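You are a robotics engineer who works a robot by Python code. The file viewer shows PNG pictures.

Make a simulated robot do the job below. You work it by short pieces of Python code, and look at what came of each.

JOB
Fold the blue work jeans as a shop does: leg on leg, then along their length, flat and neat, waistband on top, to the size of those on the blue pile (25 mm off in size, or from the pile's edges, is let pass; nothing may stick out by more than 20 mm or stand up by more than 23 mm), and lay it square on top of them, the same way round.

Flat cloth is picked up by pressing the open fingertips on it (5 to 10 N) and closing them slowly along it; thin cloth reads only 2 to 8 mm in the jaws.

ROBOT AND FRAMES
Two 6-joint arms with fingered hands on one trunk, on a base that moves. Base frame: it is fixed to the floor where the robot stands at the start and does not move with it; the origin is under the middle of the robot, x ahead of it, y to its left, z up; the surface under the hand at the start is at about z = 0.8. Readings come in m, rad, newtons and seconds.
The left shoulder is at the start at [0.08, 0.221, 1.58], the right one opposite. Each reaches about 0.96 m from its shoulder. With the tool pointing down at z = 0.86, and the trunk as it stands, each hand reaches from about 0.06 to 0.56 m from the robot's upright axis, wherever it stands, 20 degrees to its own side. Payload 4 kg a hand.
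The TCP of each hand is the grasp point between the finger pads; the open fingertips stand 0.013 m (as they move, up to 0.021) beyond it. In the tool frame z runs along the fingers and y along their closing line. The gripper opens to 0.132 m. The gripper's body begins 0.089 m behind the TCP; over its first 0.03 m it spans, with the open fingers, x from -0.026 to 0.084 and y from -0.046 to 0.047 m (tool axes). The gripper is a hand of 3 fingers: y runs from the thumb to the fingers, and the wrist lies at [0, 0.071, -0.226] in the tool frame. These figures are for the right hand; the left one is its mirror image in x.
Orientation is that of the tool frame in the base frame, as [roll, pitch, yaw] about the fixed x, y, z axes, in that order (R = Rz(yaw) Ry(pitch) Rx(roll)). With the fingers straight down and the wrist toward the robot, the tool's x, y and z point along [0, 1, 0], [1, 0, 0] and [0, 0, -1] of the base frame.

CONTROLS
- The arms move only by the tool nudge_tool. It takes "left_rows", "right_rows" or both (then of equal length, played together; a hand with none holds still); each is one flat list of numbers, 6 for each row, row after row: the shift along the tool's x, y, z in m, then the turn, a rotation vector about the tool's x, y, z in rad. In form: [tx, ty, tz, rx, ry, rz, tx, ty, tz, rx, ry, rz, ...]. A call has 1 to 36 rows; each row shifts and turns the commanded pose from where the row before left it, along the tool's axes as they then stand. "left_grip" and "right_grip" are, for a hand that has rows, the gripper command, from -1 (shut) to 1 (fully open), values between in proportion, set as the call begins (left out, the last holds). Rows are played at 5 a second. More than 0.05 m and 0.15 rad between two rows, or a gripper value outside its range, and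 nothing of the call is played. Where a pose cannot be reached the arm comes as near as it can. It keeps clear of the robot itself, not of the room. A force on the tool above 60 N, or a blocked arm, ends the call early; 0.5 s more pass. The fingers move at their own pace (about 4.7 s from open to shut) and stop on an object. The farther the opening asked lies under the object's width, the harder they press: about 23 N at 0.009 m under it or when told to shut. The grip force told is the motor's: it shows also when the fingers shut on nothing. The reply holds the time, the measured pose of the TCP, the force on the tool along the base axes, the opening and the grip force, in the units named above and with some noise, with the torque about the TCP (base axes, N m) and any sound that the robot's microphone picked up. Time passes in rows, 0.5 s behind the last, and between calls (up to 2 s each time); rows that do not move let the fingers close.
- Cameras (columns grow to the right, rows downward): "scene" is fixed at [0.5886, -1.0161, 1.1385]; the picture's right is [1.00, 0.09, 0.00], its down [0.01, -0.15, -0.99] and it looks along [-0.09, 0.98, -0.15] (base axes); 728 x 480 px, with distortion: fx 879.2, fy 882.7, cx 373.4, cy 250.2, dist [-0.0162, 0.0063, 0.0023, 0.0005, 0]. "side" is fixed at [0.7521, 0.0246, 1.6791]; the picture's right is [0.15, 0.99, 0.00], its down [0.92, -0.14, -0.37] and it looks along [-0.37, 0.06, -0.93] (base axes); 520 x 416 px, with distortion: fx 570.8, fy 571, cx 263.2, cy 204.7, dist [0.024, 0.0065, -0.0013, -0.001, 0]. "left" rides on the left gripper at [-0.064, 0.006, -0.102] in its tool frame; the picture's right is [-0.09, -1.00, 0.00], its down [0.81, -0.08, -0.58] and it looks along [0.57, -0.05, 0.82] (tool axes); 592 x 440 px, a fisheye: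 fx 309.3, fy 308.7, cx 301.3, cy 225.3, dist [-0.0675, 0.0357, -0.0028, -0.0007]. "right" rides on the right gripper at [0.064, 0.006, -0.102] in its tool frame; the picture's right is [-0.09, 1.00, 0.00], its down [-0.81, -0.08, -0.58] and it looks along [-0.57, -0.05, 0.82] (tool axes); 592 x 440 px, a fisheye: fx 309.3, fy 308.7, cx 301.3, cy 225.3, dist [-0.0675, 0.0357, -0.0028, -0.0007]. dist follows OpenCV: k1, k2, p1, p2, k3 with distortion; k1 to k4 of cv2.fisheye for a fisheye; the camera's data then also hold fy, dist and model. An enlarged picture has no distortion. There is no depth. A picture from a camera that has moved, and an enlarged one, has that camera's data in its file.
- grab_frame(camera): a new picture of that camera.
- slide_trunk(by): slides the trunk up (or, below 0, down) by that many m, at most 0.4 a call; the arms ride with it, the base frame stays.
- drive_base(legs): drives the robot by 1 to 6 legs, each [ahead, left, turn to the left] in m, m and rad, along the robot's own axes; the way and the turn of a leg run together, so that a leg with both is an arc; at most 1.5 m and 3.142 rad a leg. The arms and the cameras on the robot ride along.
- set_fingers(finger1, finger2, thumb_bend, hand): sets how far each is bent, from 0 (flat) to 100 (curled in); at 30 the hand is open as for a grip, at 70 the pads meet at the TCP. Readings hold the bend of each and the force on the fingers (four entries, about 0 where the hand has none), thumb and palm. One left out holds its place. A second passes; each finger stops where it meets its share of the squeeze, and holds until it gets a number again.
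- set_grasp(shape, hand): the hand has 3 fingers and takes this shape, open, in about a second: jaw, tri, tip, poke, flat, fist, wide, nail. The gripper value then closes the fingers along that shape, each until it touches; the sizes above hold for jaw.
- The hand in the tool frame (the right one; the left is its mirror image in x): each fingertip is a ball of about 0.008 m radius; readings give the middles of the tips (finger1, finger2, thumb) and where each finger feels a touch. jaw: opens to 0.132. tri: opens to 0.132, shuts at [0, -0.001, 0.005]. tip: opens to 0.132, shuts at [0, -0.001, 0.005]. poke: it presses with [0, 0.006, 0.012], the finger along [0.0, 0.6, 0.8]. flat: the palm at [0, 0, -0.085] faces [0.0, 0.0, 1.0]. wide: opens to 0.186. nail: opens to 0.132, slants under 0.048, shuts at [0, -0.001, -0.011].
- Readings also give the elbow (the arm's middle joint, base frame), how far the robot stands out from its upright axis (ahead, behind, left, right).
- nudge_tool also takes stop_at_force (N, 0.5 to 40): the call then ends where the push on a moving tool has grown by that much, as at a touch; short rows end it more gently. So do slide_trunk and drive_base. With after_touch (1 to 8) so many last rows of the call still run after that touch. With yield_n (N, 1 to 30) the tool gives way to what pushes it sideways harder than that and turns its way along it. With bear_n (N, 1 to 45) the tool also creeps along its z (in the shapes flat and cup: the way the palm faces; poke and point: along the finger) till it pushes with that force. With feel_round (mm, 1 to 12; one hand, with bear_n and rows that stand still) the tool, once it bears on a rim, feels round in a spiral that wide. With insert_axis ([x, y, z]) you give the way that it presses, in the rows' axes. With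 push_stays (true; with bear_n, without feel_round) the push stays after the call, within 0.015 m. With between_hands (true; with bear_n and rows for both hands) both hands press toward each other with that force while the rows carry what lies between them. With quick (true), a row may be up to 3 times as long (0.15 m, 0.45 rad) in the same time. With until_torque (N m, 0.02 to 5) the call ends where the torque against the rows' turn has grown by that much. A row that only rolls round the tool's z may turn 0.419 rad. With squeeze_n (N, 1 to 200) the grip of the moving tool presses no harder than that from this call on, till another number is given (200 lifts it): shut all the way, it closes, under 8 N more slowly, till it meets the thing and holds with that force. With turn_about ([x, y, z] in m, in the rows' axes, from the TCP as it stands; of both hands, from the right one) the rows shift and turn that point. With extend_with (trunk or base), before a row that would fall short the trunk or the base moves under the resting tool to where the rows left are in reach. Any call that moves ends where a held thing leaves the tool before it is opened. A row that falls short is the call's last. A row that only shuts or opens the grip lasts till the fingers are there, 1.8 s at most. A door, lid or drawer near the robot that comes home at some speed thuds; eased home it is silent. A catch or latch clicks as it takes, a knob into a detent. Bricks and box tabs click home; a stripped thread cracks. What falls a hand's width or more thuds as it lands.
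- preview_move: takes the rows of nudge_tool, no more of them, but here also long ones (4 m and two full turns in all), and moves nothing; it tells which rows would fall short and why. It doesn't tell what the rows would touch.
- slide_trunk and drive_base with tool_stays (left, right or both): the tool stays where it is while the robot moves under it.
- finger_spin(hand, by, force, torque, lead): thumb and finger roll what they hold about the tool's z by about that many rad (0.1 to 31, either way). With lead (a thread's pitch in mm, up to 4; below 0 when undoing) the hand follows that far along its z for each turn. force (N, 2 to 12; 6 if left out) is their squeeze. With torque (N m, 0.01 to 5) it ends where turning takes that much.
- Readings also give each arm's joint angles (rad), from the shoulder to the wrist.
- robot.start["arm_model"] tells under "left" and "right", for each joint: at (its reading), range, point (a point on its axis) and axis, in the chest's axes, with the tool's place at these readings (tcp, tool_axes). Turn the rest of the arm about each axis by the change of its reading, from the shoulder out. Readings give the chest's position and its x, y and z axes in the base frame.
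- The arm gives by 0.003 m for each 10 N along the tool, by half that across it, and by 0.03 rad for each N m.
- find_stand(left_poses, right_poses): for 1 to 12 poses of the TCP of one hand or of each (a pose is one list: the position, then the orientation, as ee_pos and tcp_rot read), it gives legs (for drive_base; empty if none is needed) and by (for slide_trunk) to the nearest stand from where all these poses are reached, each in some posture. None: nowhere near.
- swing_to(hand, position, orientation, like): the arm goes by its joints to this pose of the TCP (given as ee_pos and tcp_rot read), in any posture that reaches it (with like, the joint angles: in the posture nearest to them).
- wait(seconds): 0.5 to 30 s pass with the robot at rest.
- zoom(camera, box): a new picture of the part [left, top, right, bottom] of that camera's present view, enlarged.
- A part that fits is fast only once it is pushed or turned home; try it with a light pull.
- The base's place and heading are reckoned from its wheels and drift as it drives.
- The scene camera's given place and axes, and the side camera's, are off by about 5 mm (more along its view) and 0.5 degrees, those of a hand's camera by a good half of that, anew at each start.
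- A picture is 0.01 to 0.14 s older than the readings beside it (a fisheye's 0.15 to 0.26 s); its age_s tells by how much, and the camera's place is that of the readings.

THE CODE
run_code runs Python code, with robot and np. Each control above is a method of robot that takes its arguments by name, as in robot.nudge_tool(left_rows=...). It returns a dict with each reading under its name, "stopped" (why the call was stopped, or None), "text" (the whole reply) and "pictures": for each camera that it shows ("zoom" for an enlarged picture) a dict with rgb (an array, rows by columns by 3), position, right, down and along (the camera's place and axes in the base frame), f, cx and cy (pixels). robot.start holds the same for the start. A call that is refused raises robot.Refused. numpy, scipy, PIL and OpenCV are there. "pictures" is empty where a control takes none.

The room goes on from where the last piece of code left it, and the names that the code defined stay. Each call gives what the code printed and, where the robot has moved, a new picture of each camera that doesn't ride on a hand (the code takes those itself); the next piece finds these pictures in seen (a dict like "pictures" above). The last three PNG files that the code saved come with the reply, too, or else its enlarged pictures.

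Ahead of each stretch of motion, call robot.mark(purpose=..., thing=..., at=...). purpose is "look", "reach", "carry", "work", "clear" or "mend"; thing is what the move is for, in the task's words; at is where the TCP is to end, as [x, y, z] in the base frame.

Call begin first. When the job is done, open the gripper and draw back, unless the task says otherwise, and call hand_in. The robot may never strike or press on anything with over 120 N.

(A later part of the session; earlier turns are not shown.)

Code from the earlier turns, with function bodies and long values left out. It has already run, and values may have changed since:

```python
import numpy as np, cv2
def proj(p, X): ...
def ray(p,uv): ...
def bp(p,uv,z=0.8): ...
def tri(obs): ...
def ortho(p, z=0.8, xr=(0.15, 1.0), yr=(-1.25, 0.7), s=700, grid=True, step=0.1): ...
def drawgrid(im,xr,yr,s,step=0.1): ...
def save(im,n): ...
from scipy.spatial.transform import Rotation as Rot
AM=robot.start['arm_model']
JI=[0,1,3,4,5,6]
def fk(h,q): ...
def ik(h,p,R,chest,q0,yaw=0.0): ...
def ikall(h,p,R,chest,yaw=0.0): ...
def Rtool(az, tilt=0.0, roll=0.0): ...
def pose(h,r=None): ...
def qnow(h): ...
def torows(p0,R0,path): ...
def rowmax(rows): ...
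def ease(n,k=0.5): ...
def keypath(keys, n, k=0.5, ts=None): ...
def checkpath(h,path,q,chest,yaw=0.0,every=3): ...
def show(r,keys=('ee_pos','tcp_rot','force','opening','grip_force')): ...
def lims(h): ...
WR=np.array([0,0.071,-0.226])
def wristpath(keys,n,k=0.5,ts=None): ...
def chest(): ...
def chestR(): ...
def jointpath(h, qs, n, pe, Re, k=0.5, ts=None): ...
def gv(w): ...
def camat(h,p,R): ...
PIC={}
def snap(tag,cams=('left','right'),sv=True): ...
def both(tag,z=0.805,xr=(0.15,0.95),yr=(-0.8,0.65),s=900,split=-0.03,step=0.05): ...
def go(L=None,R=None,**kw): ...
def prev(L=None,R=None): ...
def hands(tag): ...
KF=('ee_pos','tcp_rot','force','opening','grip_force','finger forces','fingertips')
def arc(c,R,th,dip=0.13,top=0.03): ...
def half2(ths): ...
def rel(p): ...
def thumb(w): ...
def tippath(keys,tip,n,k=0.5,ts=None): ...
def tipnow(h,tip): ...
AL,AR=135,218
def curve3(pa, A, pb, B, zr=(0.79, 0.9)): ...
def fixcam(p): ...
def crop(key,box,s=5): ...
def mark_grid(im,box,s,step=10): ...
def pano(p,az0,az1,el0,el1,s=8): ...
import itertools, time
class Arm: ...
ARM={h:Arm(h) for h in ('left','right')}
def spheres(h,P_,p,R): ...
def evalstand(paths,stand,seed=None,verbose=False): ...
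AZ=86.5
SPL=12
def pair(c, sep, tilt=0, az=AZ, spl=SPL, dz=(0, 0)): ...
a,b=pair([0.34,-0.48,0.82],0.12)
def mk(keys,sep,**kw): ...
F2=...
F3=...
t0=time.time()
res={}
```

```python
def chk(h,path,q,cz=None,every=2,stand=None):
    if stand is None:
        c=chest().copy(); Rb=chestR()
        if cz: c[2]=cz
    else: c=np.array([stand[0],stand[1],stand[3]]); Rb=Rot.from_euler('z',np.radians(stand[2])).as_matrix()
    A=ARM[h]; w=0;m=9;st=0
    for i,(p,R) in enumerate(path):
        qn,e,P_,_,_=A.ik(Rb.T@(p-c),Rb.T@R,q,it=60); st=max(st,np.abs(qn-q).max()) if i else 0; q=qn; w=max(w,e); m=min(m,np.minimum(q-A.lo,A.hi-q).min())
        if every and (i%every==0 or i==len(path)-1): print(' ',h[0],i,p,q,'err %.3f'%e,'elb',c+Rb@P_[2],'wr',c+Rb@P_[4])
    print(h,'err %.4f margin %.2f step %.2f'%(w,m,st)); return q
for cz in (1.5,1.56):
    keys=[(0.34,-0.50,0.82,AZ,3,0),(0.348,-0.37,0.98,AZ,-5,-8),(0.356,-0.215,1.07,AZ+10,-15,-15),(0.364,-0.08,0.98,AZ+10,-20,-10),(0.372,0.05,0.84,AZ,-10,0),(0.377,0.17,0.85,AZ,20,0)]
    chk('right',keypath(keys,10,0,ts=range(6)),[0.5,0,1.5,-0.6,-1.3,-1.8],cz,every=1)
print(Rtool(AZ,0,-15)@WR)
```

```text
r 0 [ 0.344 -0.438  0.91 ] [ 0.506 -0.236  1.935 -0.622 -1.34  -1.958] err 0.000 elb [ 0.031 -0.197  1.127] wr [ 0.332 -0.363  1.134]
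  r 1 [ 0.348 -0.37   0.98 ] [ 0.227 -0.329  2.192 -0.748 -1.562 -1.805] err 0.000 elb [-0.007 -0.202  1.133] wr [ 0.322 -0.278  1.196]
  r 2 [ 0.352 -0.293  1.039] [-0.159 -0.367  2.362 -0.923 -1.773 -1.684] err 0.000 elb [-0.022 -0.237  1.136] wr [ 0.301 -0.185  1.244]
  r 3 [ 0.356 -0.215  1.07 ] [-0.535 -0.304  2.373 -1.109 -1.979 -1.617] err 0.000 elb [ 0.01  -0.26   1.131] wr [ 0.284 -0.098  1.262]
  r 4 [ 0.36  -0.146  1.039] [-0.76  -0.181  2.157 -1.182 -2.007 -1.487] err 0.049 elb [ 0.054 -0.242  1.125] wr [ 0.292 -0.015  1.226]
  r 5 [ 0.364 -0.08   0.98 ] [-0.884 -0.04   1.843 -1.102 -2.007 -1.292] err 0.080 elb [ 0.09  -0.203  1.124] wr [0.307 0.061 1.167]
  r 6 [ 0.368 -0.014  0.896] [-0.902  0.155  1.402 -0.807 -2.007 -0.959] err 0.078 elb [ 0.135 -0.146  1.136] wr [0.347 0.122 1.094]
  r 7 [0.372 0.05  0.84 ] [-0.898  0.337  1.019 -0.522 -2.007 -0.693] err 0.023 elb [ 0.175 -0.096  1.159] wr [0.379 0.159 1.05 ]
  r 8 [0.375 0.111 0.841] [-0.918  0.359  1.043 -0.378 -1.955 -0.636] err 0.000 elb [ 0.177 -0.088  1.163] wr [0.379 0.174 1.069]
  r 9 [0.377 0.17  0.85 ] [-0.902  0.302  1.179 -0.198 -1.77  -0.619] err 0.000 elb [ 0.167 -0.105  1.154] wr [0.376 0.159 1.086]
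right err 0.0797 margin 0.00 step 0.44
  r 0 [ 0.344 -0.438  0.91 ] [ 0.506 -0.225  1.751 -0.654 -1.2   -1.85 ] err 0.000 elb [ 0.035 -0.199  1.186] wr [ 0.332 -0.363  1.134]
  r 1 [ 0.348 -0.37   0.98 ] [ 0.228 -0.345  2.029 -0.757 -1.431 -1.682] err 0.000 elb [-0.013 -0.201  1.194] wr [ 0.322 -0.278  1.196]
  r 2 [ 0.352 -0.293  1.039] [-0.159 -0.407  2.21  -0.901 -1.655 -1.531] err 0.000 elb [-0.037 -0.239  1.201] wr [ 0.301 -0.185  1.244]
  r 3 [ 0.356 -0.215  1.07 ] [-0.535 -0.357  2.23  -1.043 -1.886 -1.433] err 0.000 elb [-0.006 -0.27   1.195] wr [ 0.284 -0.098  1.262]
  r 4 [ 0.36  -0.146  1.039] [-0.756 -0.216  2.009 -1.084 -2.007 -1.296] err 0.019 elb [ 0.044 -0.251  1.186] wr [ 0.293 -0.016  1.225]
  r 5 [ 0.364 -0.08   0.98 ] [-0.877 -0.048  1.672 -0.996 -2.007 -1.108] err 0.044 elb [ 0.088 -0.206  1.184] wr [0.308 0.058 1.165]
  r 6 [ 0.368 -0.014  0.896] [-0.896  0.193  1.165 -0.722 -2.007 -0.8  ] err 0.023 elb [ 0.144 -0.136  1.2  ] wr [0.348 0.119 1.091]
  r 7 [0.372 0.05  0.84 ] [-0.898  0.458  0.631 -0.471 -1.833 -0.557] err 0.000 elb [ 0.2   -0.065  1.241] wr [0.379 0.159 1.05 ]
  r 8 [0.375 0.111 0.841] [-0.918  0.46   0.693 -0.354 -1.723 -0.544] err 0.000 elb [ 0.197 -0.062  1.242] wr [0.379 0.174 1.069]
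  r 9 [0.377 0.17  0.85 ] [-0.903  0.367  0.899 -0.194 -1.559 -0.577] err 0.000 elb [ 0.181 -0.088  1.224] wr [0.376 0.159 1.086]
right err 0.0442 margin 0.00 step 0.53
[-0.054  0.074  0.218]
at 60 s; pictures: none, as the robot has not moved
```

```python
A2=266.5
for cz in (1.5,1.56):
    keys=[(0.34,-0.495,0.82,A2,0,0),(0.348,-0.37,0.98,A2,12,0),(0.356,-0.215,1.07,A2,22,0),(0.364,-0.08,0.98,A2,28,0),(0.372,0.05,0.84,A2,20,0),(0.377,0.17,0.85,A2,-20,0)]
    chk('right',[(np.array(keys[0][:3]),Rtool(*keys[0][3:]))]+keypath(keys,10,0,ts=range(6)),[0.7,0,1.5,0.5,-1.6,1.0],cz,every=1)
    keys=[(0.47,0.47,0.82,AZ,0,0),(0.465,0.32,1.0,AZ,12,0),(0.453,0.14,1.12,AZ,22,0),(0.443,-0.03,1.0,AZ,28,0),(0.433,-0.175,0.85,AZ,20,0),(0.43,-0.28,0.86,AZ,-20,0)]
    chk('left',[(np.array(keys[0][:3]),Rtool(*keys[0][3:]))]+keypath(keys,10,0,ts=range(6)),[0.7,0,1.5,0.5,-1.6,1.0],cz,every=1)
```

```text
r 0 [ 0.34  -0.495  0.82 ] [ 0.925  0.167  1.244  0.462 -1.941  0.759] err 0.000 elb [ 0.136 -0.301  1.137] wr [ 0.336 -0.566  1.046]
  r 1 [ 0.344 -0.436  0.91 ] [ 0.777 -0.026  1.757  0.5   -2.007  1.029] err 0.030 elb [ 0.096 -0.241  1.125] wr [ 0.341 -0.482  1.143]
  r 2 [ 0.348 -0.37   0.98 ] [ 0.565 -0.129  2.083  0.509 -2.007  1.307] err 0.051 elb [ 0.067 -0.216  1.124] wr [ 0.346 -0.393  1.217]
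  r 3 [ 0.352 -0.293  1.039] [ 0.258 -0.159  2.303  0.473 -2.007  1.64 ] err 0.061 elb [ 0.054 -0.216  1.124] wr [ 0.352 -0.294  1.279]
  r 4 [ 0.356 -0.215  1.07 ] [-0.086 -0.122  2.366  0.378 -2.007  1.945] err 0.059 elb [ 0.068 -0.222  1.124] wr [ 0.357 -0.197  1.308]
  r 5 [ 0.36  -0.146  1.039] [-0.367 -0.11   2.235  0.248 -2.007  2.119] err 0.002 elb [ 0.073 -0.222  1.123] wr [ 0.362 -0.111  1.273]
  r 6 [ 0.364 -0.08   0.98 ] [-0.565 -0.069  2.008  0.176 -1.814  2.251] err 0.000 elb [ 0.086 -0.215  1.124] wr [ 0.367 -0.037  1.212]
  r 7 [ 0.368 -0.014  0.896] [-0.686 -0.004  1.696  0.185 -1.524  2.325] err 0.000 elb [ 0.104 -0.198  1.125] wr [0.37 0.02 1.13]
  r 8 [0.372 0.05  0.84 ] [-0.76   0.085  1.437  0.248 -1.273  2.349] err 0.000 elb [ 0.126 -0.173  1.13 ] wr [0.373 0.061 1.076]
  r 9 [0.375 0.111 0.841] [-0.763  0.087  1.423  0.453 -1.087  2.27 ] err 0.000 elb [ 0.127 -0.173  1.13 ] wr [0.372 0.062 1.073]
  r 10 [0.377 0.17  0.85 ] [-0.703  0.035  1.381  0.999 -0.839  1.858] err 0.000 elb [ 0.115 -0.188  1.127] wr [0.368 0.027 1.038]
right err 0.0614 margin 0.00 step 0.55
  l 0 [0.47 0.47 0.82] [ 0.677  0.438  0.848  0.505 -1.774  0.812] err 0.000 elb [0.226 0.342 1.178] wr [0.474 0.541 1.046]
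  l 1 [0.468 0.399 0.918] [ 0.515  0.196  1.512  0.536 -1.999  1.15 ] err 0.000 elb [0.172 0.275 1.14 ] wr [0.471 0.444 1.15 ]
  l 2 [0.465 0.32  1.   ] [ 0.303  0.116  1.868  0.534 -2.007  1.457] err 0.037 elb [0.153 0.245 1.133] wr [0.466 0.343 1.236]
  l 3 [0.459 0.231 1.078] [ 0.033  0.148  2.093  0.5   -2.007  1.787] err 0.079 elb [0.168 0.223 1.135] wr [0.459 0.233 1.319]
  l 4 [0.453 0.14  1.12 ] [-0.252  0.23   2.134  0.407 -2.007  2.04 ] err 0.096 elb [0.194 0.19  1.144] wr [0.452 0.123 1.363]
  l 5 [0.448 0.053 1.077] [-0.5    0.226  1.959  0.255 -2.007  2.146] err 0.023 elb [0.182 0.162 1.144] wr [0.446 0.018 1.311]
  l 6 [ 0.443 -0.03   1.   ] [-0.678  0.264  1.66   0.178 -1.801  2.239] err 0.000 elb [0.18  0.136 1.149] wr [ 0.44  -0.073  1.232]
  l 7 [ 0.437 -0.107  0.908] [-0.788  0.356  1.264  0.19  -1.456  2.292] err 0.000 elb [0.193 0.103 1.163] wr [ 0.435 -0.141  1.142]
  l 8 [ 0.433 -0.175  0.85 ] [-0.851  0.498  0.877  0.272 -1.138  2.276] err 0.000 elb [0.216 0.061 1.19 ] wr [ 0.432 -0.186  1.086]
  l 9 [ 0.431 -0.232  0.851] [-0.845  0.498  0.865  0.512 -0.975  2.148] err 0.000 elb [0.217 0.062 1.19 ] wr [ 0.434 -0.183  1.082]
  l 10 [ 0.43 -0.28  0.86] [-0.778  0.426  0.874  1.104 -0.822  1.69 ] err 0.000 elb [0.211 0.087 1.175] wr [ 0.439 -0.137  1.048]
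left err 0.0960 margin 0.00 step 0.66
  r 0 [ 0.34  -0.495  0.82 ] [ 0.925  0.242  0.954  0.435 -1.747  0.663] err 0.000 elb [ 0.152 -0.322  1.206] wr [ 0.336 -0.566  1.046]
  r 1 [ 0.344 -0.436  0.91 ] [ 0.776 -0.02   1.575  0.462 -1.931  0.939] err 0.000 elb [ 0.097 -0.243  1.185] wr [ 0.341 -0.482  1.142]
  r 2 [ 0.348 -0.37   0.98 ] [ 0.563 -0.16   1.93   0.463 -1.98   1.212] err 0.000 elb [ 0.057 -0.209  1.184] wr [ 0.347 -0.392  1.215]
  r 3 [ 0.352 -0.293  1.039] [ 0.254 -0.225  2.167  0.424 -1.989  1.543] err 0.000 elb [ 0.03  -0.21   1.186] wr [ 0.352 -0.293  1.276]
  r 4 [ 0.356 -0.215  1.07 ] [-0.089 -0.207  2.242  0.338 -1.968  1.864] err 0.000 elb [ 0.036 -0.225  1.185] wr [ 0.357 -0.196  1.306]
  r 5 [ 0.36  -0.146  1.039] [-0.367 -0.169  2.106  0.232 -1.83   2.071] err 0.000 elb [ 0.052 -0.231  1.184] wr [ 0.362 -0.111  1.273]
  r 6 [ 0.364 -0.08   0.98 ] [-0.565 -0.096  1.859  0.171 -1.64   2.22 ] err 0.000 elb [ 0.077 -0.22   1.183] wr [ 0.367 -0.037  1.212]
  r 7 [ 0.368 -0.014  0.896] [-0.686  0.008  1.508  0.189 -1.351  2.293] err 0.000 elb [ 0.107 -0.195  1.186] wr [0.37 0.02 1.13]
  r 8 [0.372 0.05  0.84 ] [-0.76   0.129  1.202  0.268 -1.088  2.297] err 0.000 elb [ 0.138 -0.162  1.194] wr [0.373 0.061 1.076]
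  r 9 [0.375 0.111 0.841] [-0.764  0.134  1.183  0.51  -0.917  2.164] err 0.000 elb [ 0.139 -0.161  1.194] wr [0.372 0.062 1.072]
  r 10 [0.377 0.17  0.85 ] [-0.704  0.1    1.116  1.175 -0.745  1.61 ] err 0.000 elb [ 0.133 -0.173  1.191] wr [0.368 0.027 1.038]
right err 0.0002 margin 0.02 step 0.66
  l 0 [0.47 0.47 0.82] [ 0.677  0.699  0.22   0.502 -1.399  0.61 ] err 0.031 elb [0.286 0.39  1.299] wr [0.481 0.546 1.062]
  l 1 [0.468 0.399 0.918] [ 0.515  0.206  1.322  0.503 -1.844  1.056] err 0.000 elb [0.175 0.277 1.202] wr [0.471 0.444 1.15 ]
  l 2 [0.465 0.32  1.   ] [ 0.302  0.081  1.73   0.492 -1.955  1.363] err 0.000 elb [0.141 0.241 1.19 ] wr [0.466 0.342 1.235]
  l 3 [0.459 0.231 1.078] [ 0.028  0.068  1.983  0.445 -2.007  1.69 ] err 0.015 elb [0.139 0.222 1.189] wr [0.459 0.231 1.315]
  l 4 [0.453 0.14  1.12 ] [-0.257  0.129  2.041  0.356 -2.007  1.957] err 0.028 elb [0.159 0.199 1.194] wr [0.452 0.121 1.356]
  l 5 [0.448 0.053 1.077] [-0.501  0.16   1.856  0.237 -1.904  2.101] err 0.000 elb [0.161 0.174 1.197] wr [0.446 0.018 1.31 ]
  l 6 [ 0.443 -0.03   1.   ] [-0.678  0.238  1.52   0.173 -1.637  2.21 ] err 0.000 elb [0.173 0.142 1.205] wr [ 0.44  -0.073  1.232]
  l 7 [ 0.437 -0.107  0.908] [-0.788  0.386  1.042  0.198 -1.268  2.254] err 0.000 elb [0.2   0.095 1.228] wr [ 0.435 -0.141  1.142]
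  l 8 [ 0.433 -0.175  0.85 ] [-0.851  0.688  0.338  0.345 -0.805  2.148] err 0.000 elb [0.252 0.019 1.295] wr [ 0.432 -0.186  1.086]
  l 9 [ 0.431 -0.232  0.851] [-0.845  0.741  0.22   0.742 -0.643  1.82 ] err 0.002 elb [0.262 0.01  1.31 ] wr [ 0.434 -0.183  1.083]
  l 10 [ 0.43 -0.28  0.86] [-0.779  0.688  0.22   1.535 -0.711  1.101] err 0.016 elb [0.266 0.033 1.295] wr [ 0.442 -0.14   1.055]
left err 0.0310 margin 0.00 step 1.10
at 60 s; pictures: none, as the robot has not moved
```

```python
robot.mark(purpose='clear',thing='blue work jeans',at=[0.258,-0.168,0.976])
r=show(robot.slide_trunk(by=0.13))
pL,pR=pose('left')[0],pose('right')[0]
L=keypath([[*pL,AL,22,0],[0.47,0.44,0.96,AZ,4,0]],14,0.7)
Rr=keypath([[*pR,AR,22,0],[0.34,-0.495,0.91,A2,4,0]],14,0.7)
chk('left',L,qnow('left'),every=0);chk('right',Rr,qnow('right'),every=0)
if prev(L,Rr):
    robot.mark(purpose='reach',thing='blue work jeans, hems',at=[0.34,-0.495,0.91])
    r=show(go(L,Rr,left_grip=gv(0.05),right_grip=gv(0.05)))
    hands('p17')
    save(np.hstack([ortho(PIC['p17','left'],0.812,(0.22,0.62),(0.2,0.6),1700,step=0.02),ortho(PIC['p17','right'],0.812,(0.12,0.52),(-0.65,-0.25),1700,step=0.02)]),'a.png')
```

```text
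t 62.4 stopped: None
  left {'ee_pos': [0.2572, 0.1494, 0.9771], 'tcp_rot': [2.765, -0.002, -2.357], 'force': [-0.9, 0.0, -1.4], 'opening': 0.0995, 'grip_force': 0.0}
  right {'ee_pos': [0.2573, -0.1681, 0.9751], 'tcp_rot': [2.754, 0.0, -0.908], 'force': [-0.5, 0.5, 0.0], 'opening': 0.1008, 'grip_force': 0.0}
  chest [0.0005, -0.0, 1.5607] base [0.001, -0.0006, 0.0]
left err 0.0000 margin 0.02 step 0.19
right err 0.0001 margin 0.02 step 0.23
L (14, np.float64(0.0358), np.float64(0.09))
R (14, np.float64(0.0341), np.float64(0.09))
every row is in reach
t 65.6 stopped: None
  left {'ee_pos': [0.4695, 0.4407, 0.9602], 'tcp_rot': [3.07, -0.003, 3.084], 'force': [-0.9, -0.2, -0.7], 'opening': 0.0506, 'grip_force': 0.2}
  right {'ee_pos': [0.3406, -0.4954, 0.9114], 'tcp_rot': [3.068, 0.002, -0.061], 'force': [0.0, 1.2, 0.9], 'opening': 0.0512, 'grip_force': 0.0}
  chest [0.0034, -0.0002, 1.5602] base [0.001, -0.0006, 0.0]
at 66 s; pictures: scene, side, p17.png, a.png
```

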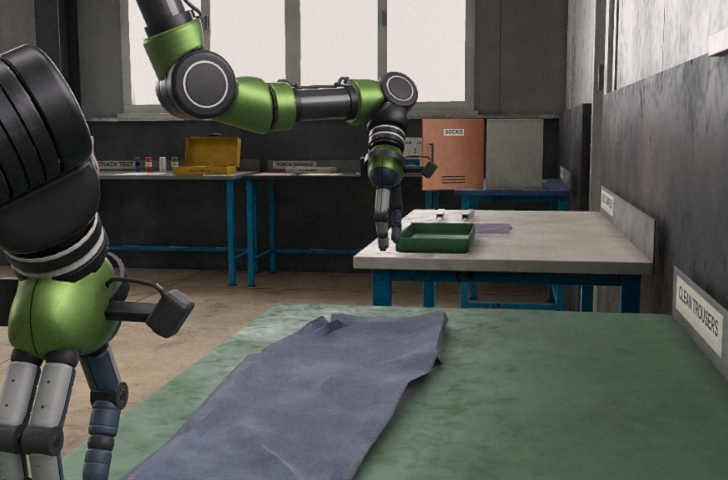

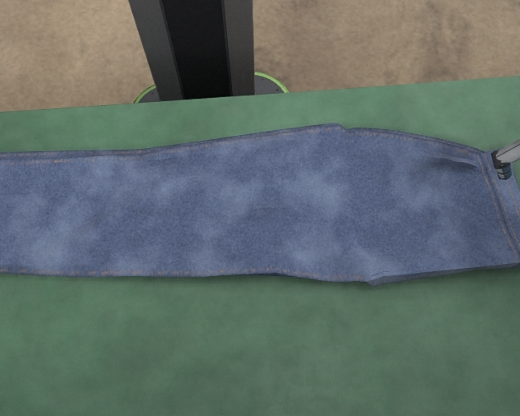

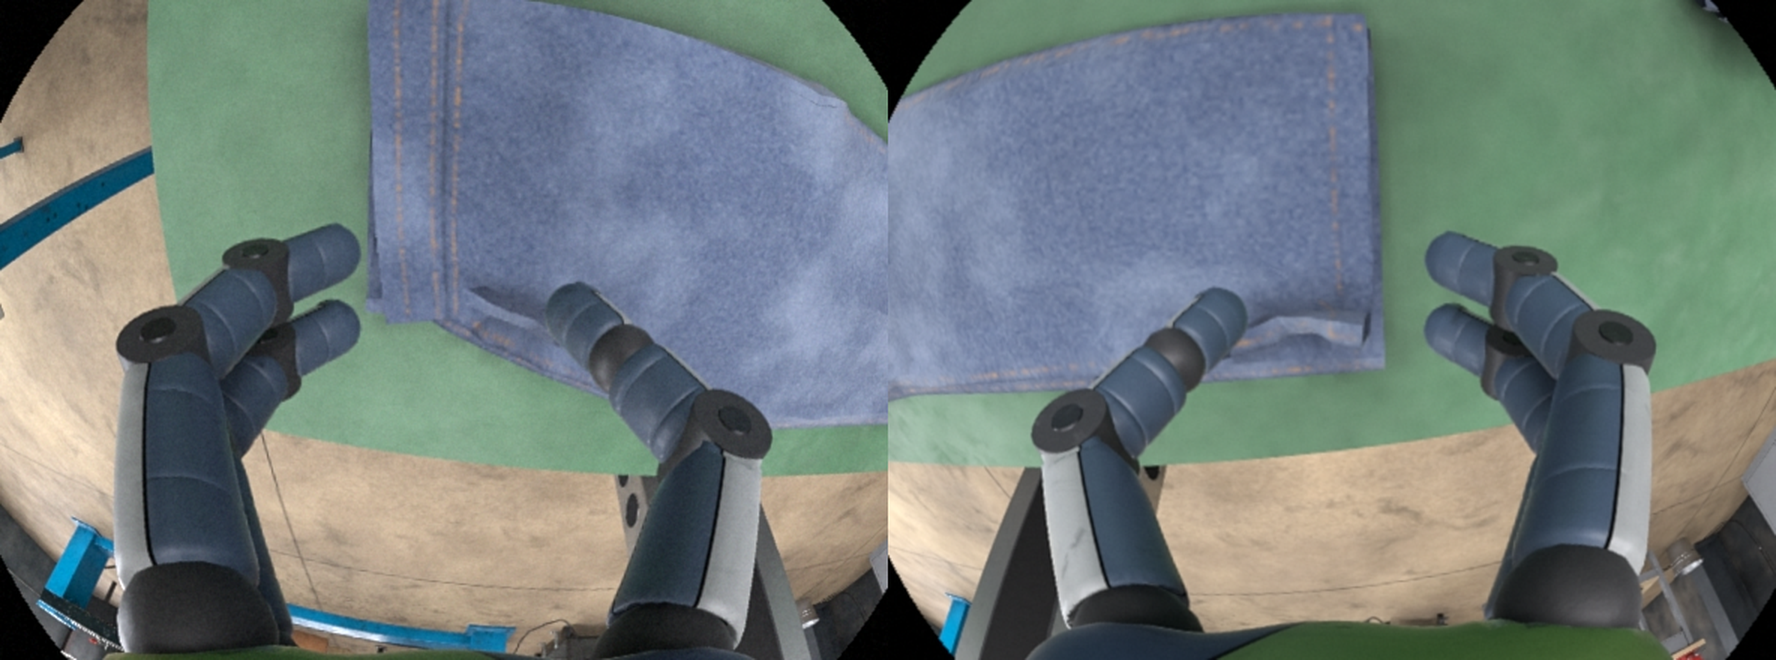

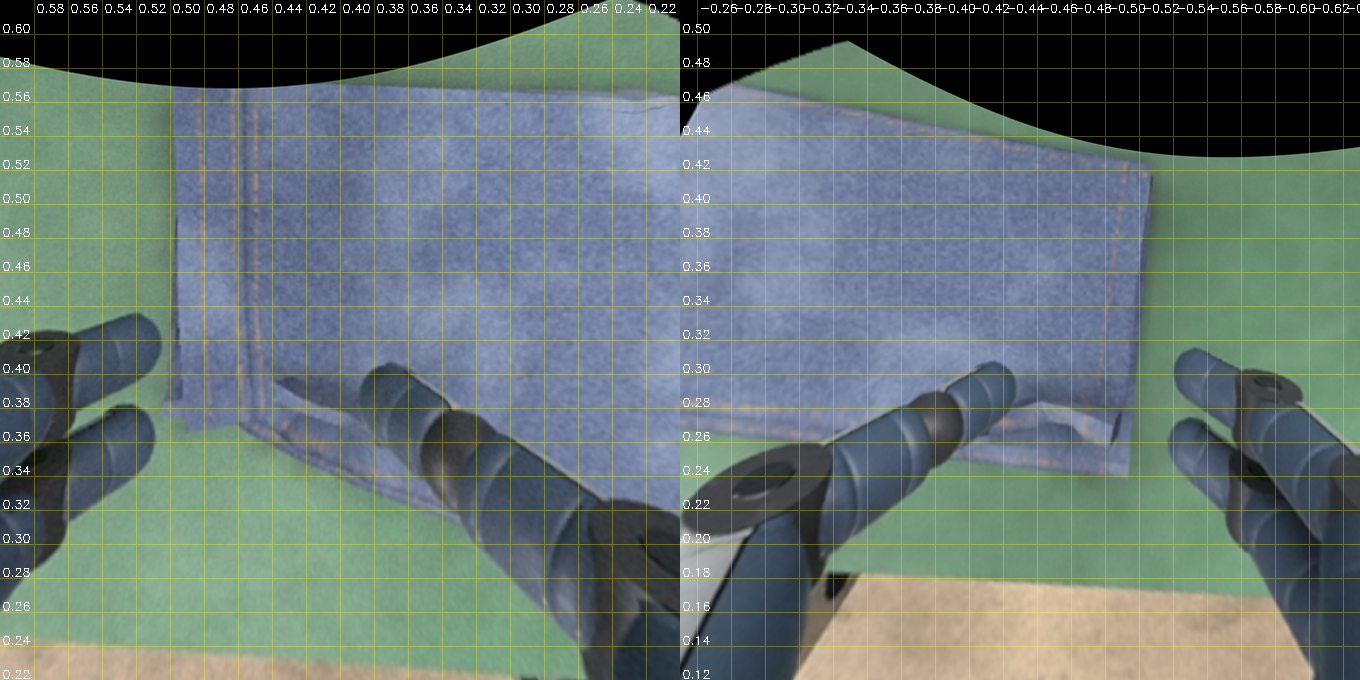

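```python
z1=robot.zoom(camera='right',box=[200,160,360,280])['pictures']['zoom']; z2=robot.zoom(camera='left',box=[230,140,390,260])['pictures']['zoom']
z3=robot.zoom(camera='scene',box=[280,295,460,375])['pictures']['zoom']
save(np.hstack([z1['rgb'],z2['rgb']]),'a.png'); save(z3['rgb'],'b.png')
```

```text
at 66 s; pictures: a.png, b.png
```

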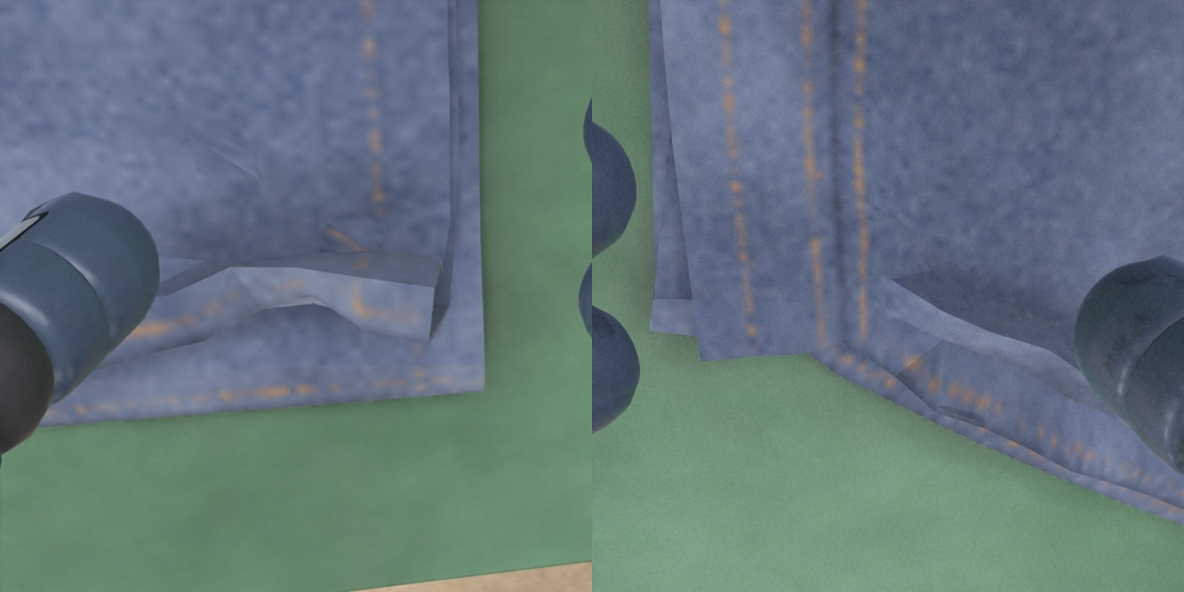

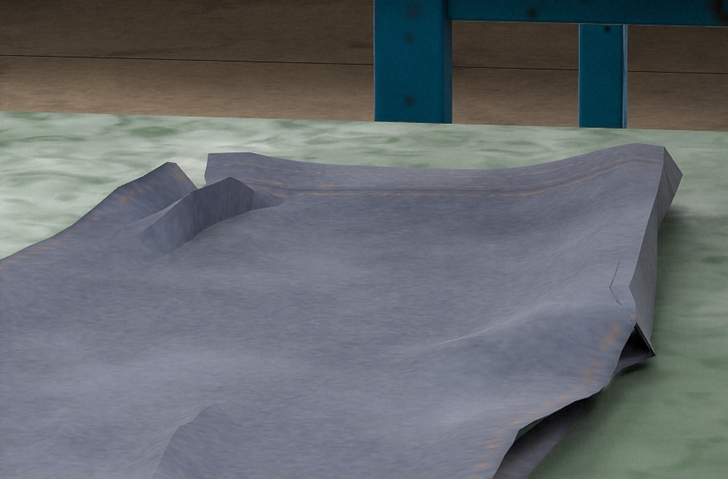

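```python
pL,pR=pose('left')[0],pose('right')[0]
L=keypath([[*pL,AZ,4,0],[0.392,0.394,0.862,AZ,0,0],[0.384,0.39,0.840,AZ,0,0],[0.377,0.39,0.8225,AZ,0,0]],14,0.6,ts=[0,2,3,4.5])
Rr=keypath([[*pR,A2,4,0],[0.295,-0.468,0.862,A2,0,0],[0.284,-0.463,0.840,A2,0,0],[0.272,-0.462,0.8225,A2,0,0]],14,0.6,ts=[0,2,3,4.5])
if prev(L,Rr):
    robot.mark(purpose='work',thing='blue work jeans, flatten the pinch creases',at=[0.272,-0.462,0.82])
    r=show(go(L,Rr))
    r=show(robot.nudge_tool(left_rows=[0]*24,right_rows=[0]*24,bear_n=7))
    hands('p18')
```

```text
L (14, np.float64(0.025), np.float64(0.014))
R (14, np.float64(0.0133), np.float64(0.014))
every row is in reach
t 68.9 stopped: None
  left {'ee_pos': [0.3771, 0.3903, 0.8224], 'tcp_rot': [3.14, 0.002, 3.081], 'force': [0.2, 0.7, -0.3], 'opening': 0.0506, 'grip_force': 0.0}
  right {'ee_pos': [0.2723, -0.4609, 0.8223], 'tcp_rot': [-3.142, -0.003, -0.061], 'force': [1.4, 0.0, 0.8], 'opening': 0.0515, 'grip_force': 0.2}
  chest [0.0021, -0.0002, 1.5602] base [0.001, -0.0006, 0.0]
t 70.3 stopped: None
  left {'ee_pos': [0.3774, 0.3908, 0.8185], 'tcp_rot': [3.14, 0.003, 3.081], 'force': [-0.5, -0.9, 7.8], 'opening': 0.0496, 'grip_force': 0.1}
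  right {'ee_pos': [0.2723, -0.4619, 0.819], 'tcp_rot': [3.138, -0.005, -0.061], 'force': [0.1, 1.3, 7.4], 'opening': 0.0493, 'grip_force': 0.1}
  chest [0.0009, 0.0001, 1.5603] base [0.001, -0.0006, 0.0]
at 70 s; pictures: scene, side, p18.png
```

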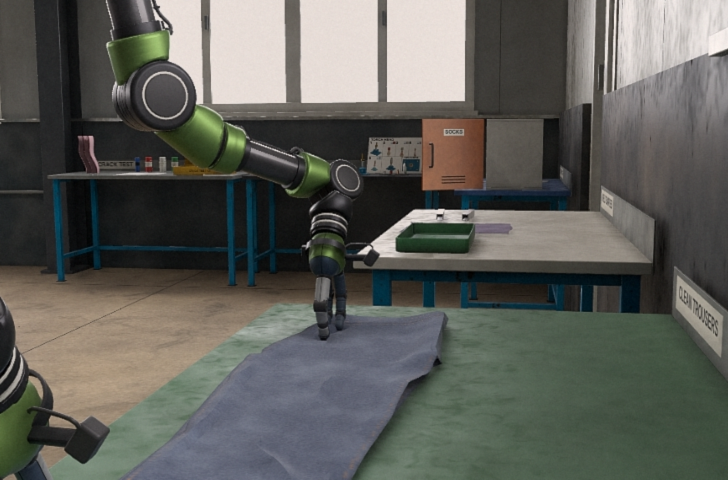

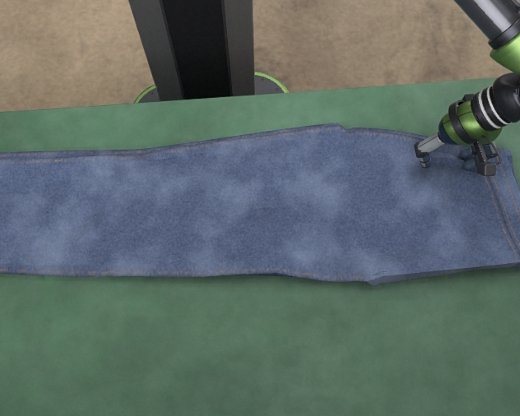

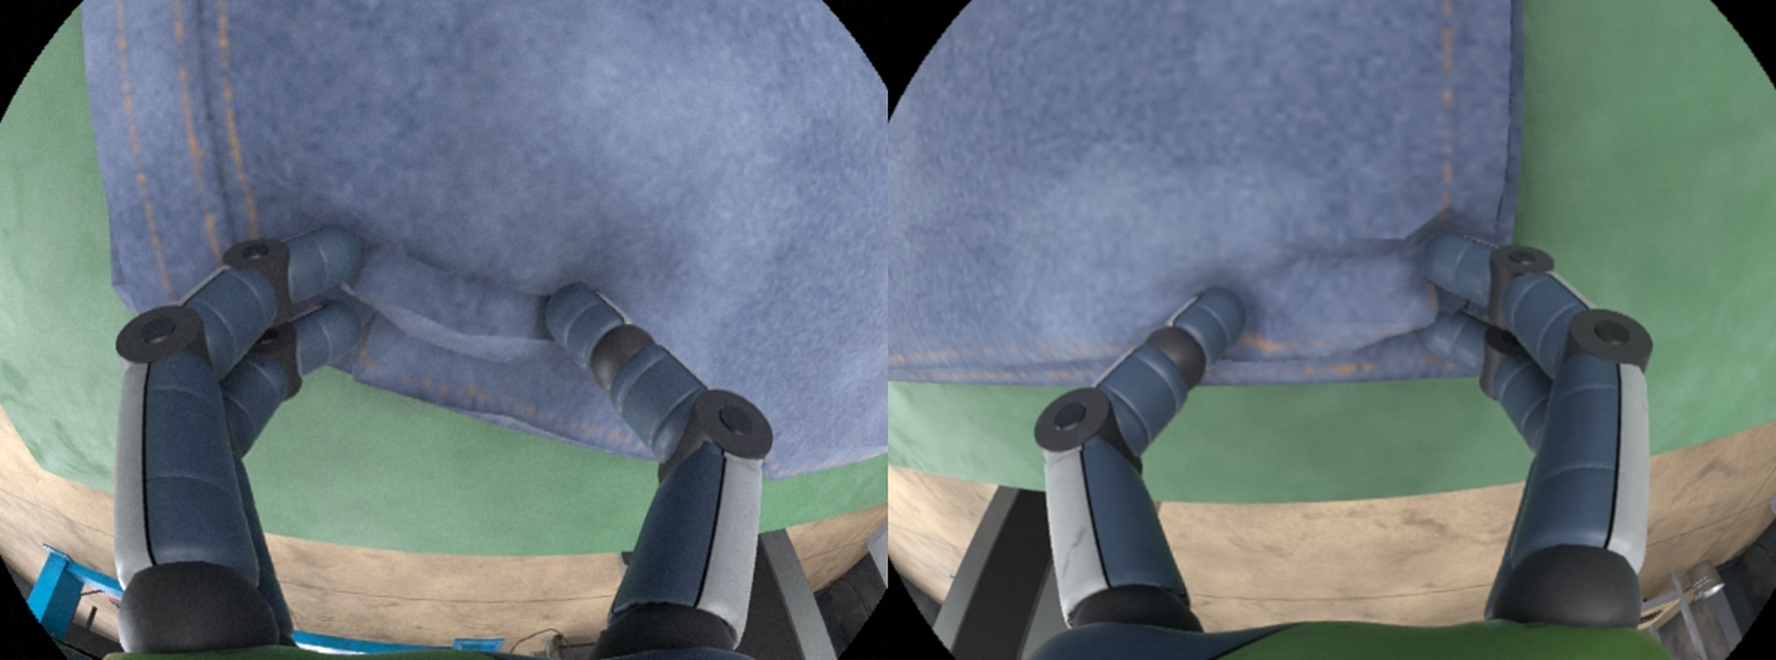

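```python
pL,pR=pose('left')[0],pose('right')[0]
L=keypath([[*pL,AZ,0,0],[0.385,0.395,0.85,AZ,0,0],[0.43,0.43,0.885,AZ,0,0],[0.465,0.46,0.89,AZ,0,0]],14,0.6)
Rr=keypath([[*pR,A2,0,0],[0.278,-0.465,0.845,A2,0,0],[0.31,-0.487,0.86,A2,-1,0],[0.334,-0.499,0.845,A2,-2.3,0],[0.334,-0.499,0.8195,A2,-2.3,0]],14,0.6)
if prev(L,Rr):
    robot.mark(purpose='reach',thing='blue work jeans, hems',at=[0.334,-0.499,0.816])
    r=show(go(L,Rr,left_grip=gv(0.046),right_grip=gv(0.046)))
    hands('p19')
    z3=robot.zoom(camera='scene',box=[280,295,460,375])['pictures']['zoom']; save(z3['rgb'],'b.png')
```

```text
L (14, np.float64(0.0154), np.float64(0.003))
R (14, np.float64(0.014), np.float64(0.011))
every row is in reach
t 71.6 stopped: stopped in row 4 (left hand): the held thing left the tool; the commanded pose is now the measured one
  left {'ee_pos': [0.3847, 0.394, 0.8466], 'tcp_rot': [3.14, 0.002, 3.081], 'force': [-0.4, -0.3, -0.8], 'opening': 0.0442, 'grip_force': 0.1}
  right {'ee_pos': [0.2786, -0.4642, 0.842], 'tcp_rot': [-3.136, -0.002, -0.061], 'force': [-0.2, 0.0, -0.1], 'opening': 0.0445, 'grip_force': 0.1}
  chest [0.0025, -0.0002, 1.5602] base [0.001, -0.0006, 0.0]
at 72 s; pictures: scene, side, p19.png, b.png
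```

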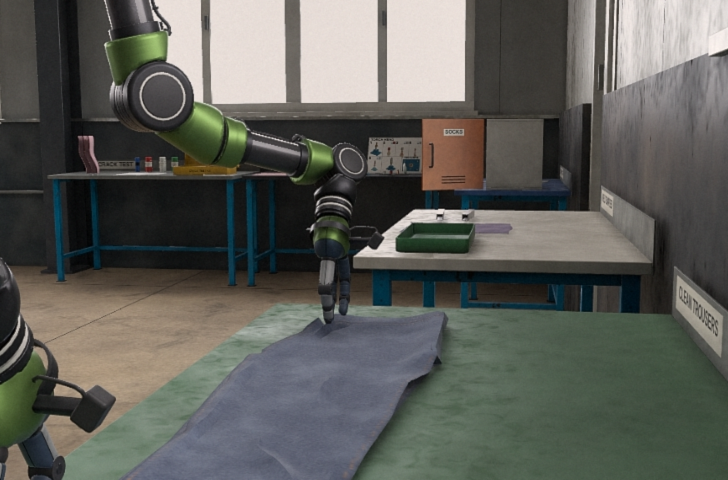

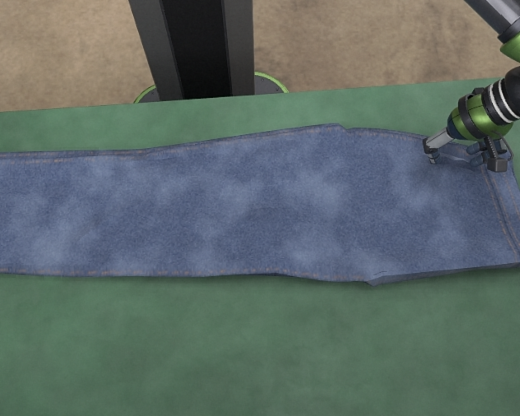

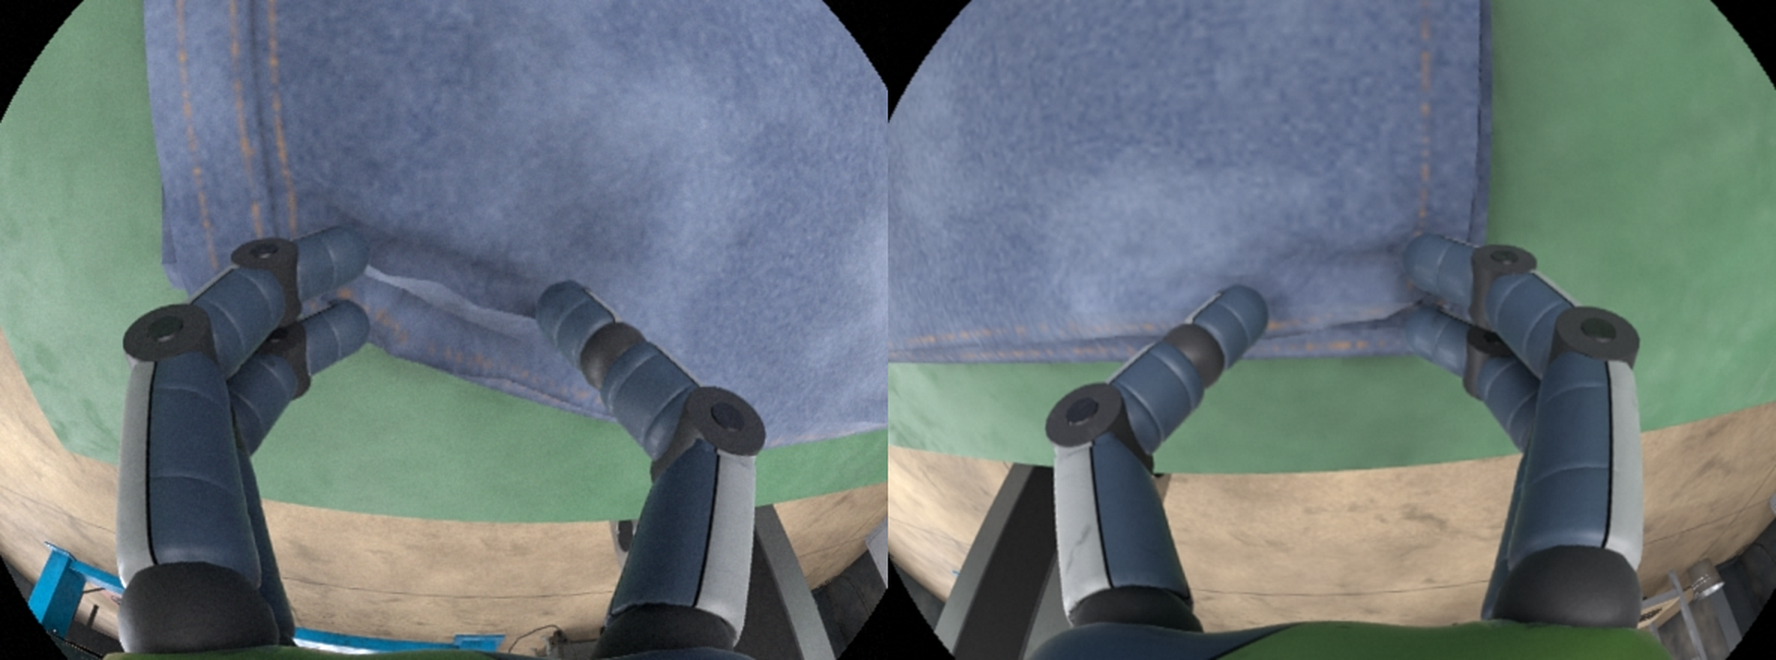

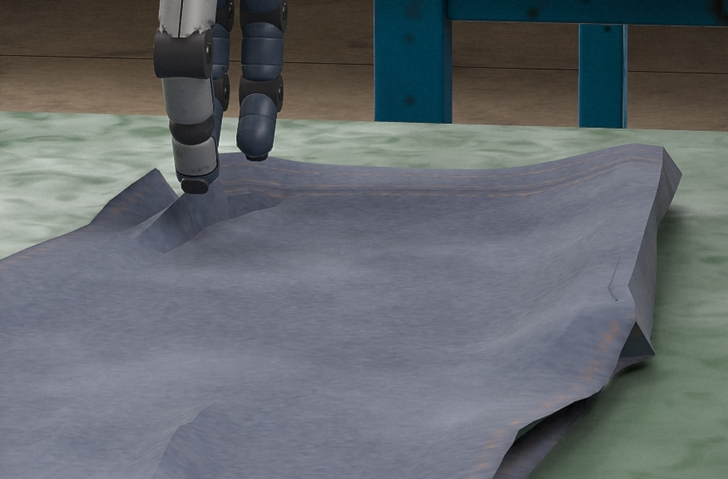

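```python
pL,pR=pose('left')[0],pose('right')[0]
L=keypath([[*pL,AZ,0,0],[0.43,0.43,0.885,AZ,0,0],[0.465,0.46,0.89,AZ,0,0]],11,0.6)
Rr=keypath([[*pR,A2,0,0],[0.31,-0.487,0.856,A2,-1,0],[0.334,-0.499,0.845,A2,-2.3,0],[0.334,-0.499,0.8195,A2,-2.3,0]],11,0.6)
robot.mark(purpose='reach',thing='blue work jeans, hems',at=[0.334,-0.499,0.816])
r=show(go(L,Rr))
hands('p19')
z3=robot.zoom(camera='scene',box=[280,295,460,375])['pictures']['zoom']; save(z3['rgb'],'b.png')
```

```text
t 74.4 stopped: None
  left {'ee_pos': [0.4646, 0.4601, 0.8899], 'tcp_rot': [3.142, 0.002, 3.081], 'force': [-0.5, 0.0, -0.6], 'opening': 0.0442, 'grip_force': 0.0}
  right {'ee_pos': [0.3339, -0.4993, 0.8199], 'tcp_rot': [-3.107, -0.004, -0.061], 'force': [0.8, -0.5, 0.3], 'opening': 0.0454, 'grip_force': 0.1}
  chest [0.003, -0.0, 1.5602] base [0.001, -0.0006, 0.0]
at 74 s; pictures: scene, side, p19.png, b.png
```

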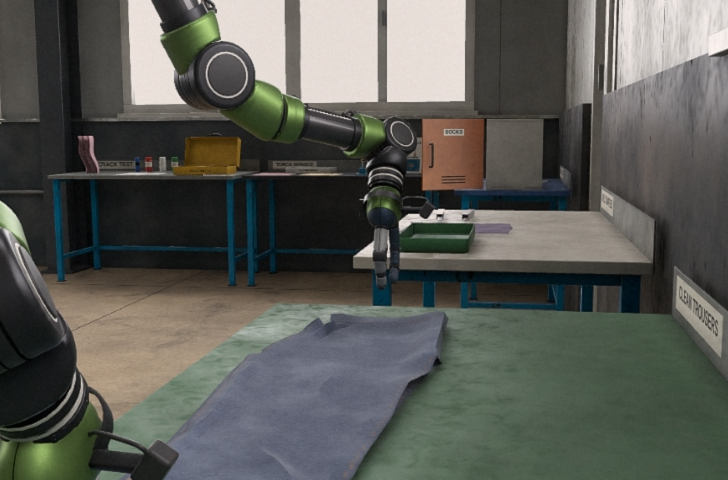

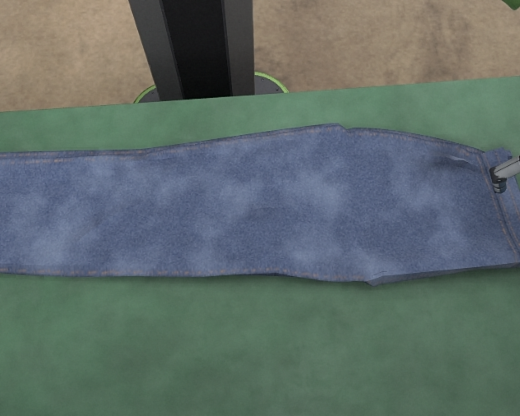

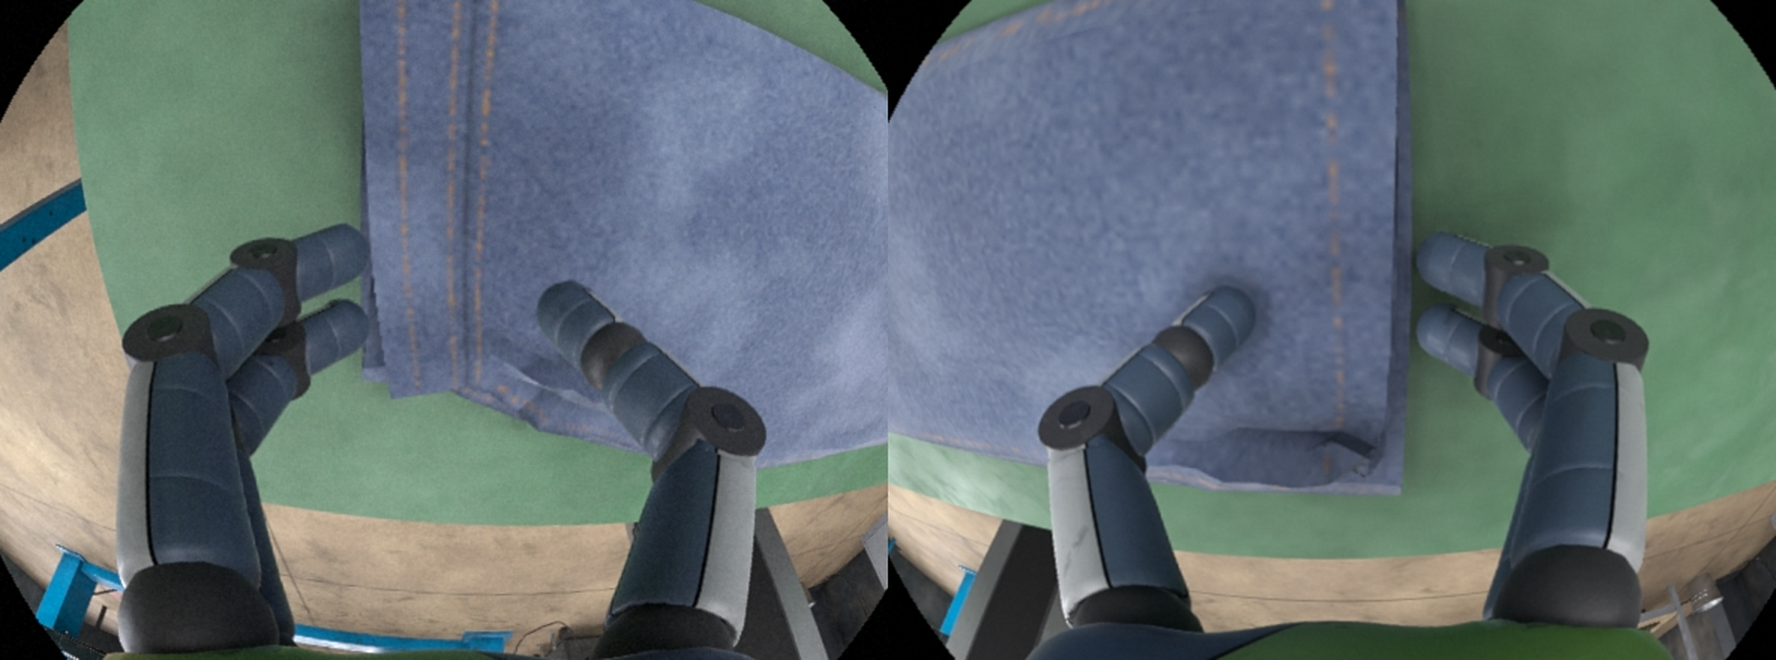

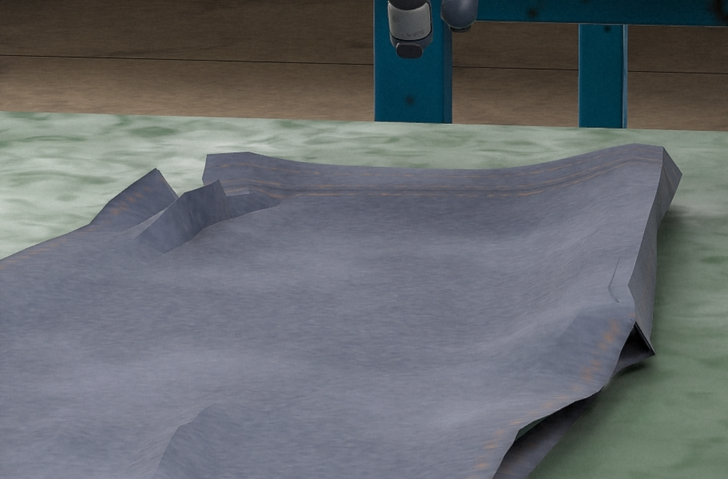

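```python
robot.mark(purpose='work',thing='blue work jeans, pinch the hems',at=[0.335,-0.479,0.816])
r=show(robot.nudge_tool(right_rows=[0,0,0.002,0,0,0]*2+[0]*6*3,bear_n=5),keys=KF)
rows=[0,-0.0027,0,0,0,0]*7+[0]*6*4
r=show(robot.nudge_tool(right_rows=rows,bear_n=5,right_grip=-1,squeeze_n=10),keys=KF)
snap('p20',cams=('right',))
```

```text
t 75.6 stopped: None
  left {'ee_pos': [0.4648, 0.4601, 0.8898], 'tcp_rot': [3.142, 0.002, 3.081], 'force': [-0.4, 0.2, -0.7], 'opening': 0.0442, 'grip_force': 0.2, 'finger forces': [0.1, 0.0, 0.0, 0.1, 0.1, 0.1], 'fingertips': [[-0.0119, 0.0311, 0.0053], [0.012, 0.0295, 0.006], [-0.0007, -0.0318, 0.0037]]}
  right {'ee_pos': [0.3341, -0.4988, 0.8166], 'tcp_rot': [-3.098, -0.002, -0.061], 'force': [0.5, -0.5, 6.0], 'opening': 0.0451, 'grip_force': 0.0, 'finger forces': [0.0, 0.0, 0.0, 0.1, 0.0, 0.1], 'fingertips': [[0.012, 0.0306, 0.0051], [-0.0117, 0.0309, 0.006], [0.0002, -0.0324, 0.004]]}
  chest [0.0028, 0.0001, 1.5602] base [0.001, -0.0006, 0.0]
t 78.2 stopped: None
  left {'ee_pos': [0.4645, 0.4604, 0.8898], 'tcp_rot': [3.142, 0.002, 3.081], 'force': [-0.5, -0.3, -0.5], 'opening': 0.0442, 'grip_force': 0.0, 'finger forces': [0.1, 0.0, 0.0, 0.0, 0.1, 0.1], 'fingertips': [[-0.0119, 0.0311, 0.0053], [0.012, 0.0295, 0.006], [-0.0007, -0.0318, 0.0037]]}
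  right {'ee_pos': [0.3352, -0.48, 0.8183], 'tcp_rot': [-3.103, -0.003, -0.061], 'force': [-0.5, -1.3, 5.7], 'opening': 0.0032, 'grip_force': 9.6, 'finger forces': [0.0, 0.0, 0.0, 0.0, 0.0, 0.1], 'fingertips': [[0.0122, 0.0039, 0.0063], [-0.0123, 0.0053, 0.0053], [0.0, -0.0154, 0.0034]]}
  chest [0.0024, 0.0007, 1.5602] base [0.001, -0.0006, 0.0]
at 78 s; pictures: scene, side, p20_right.png
```

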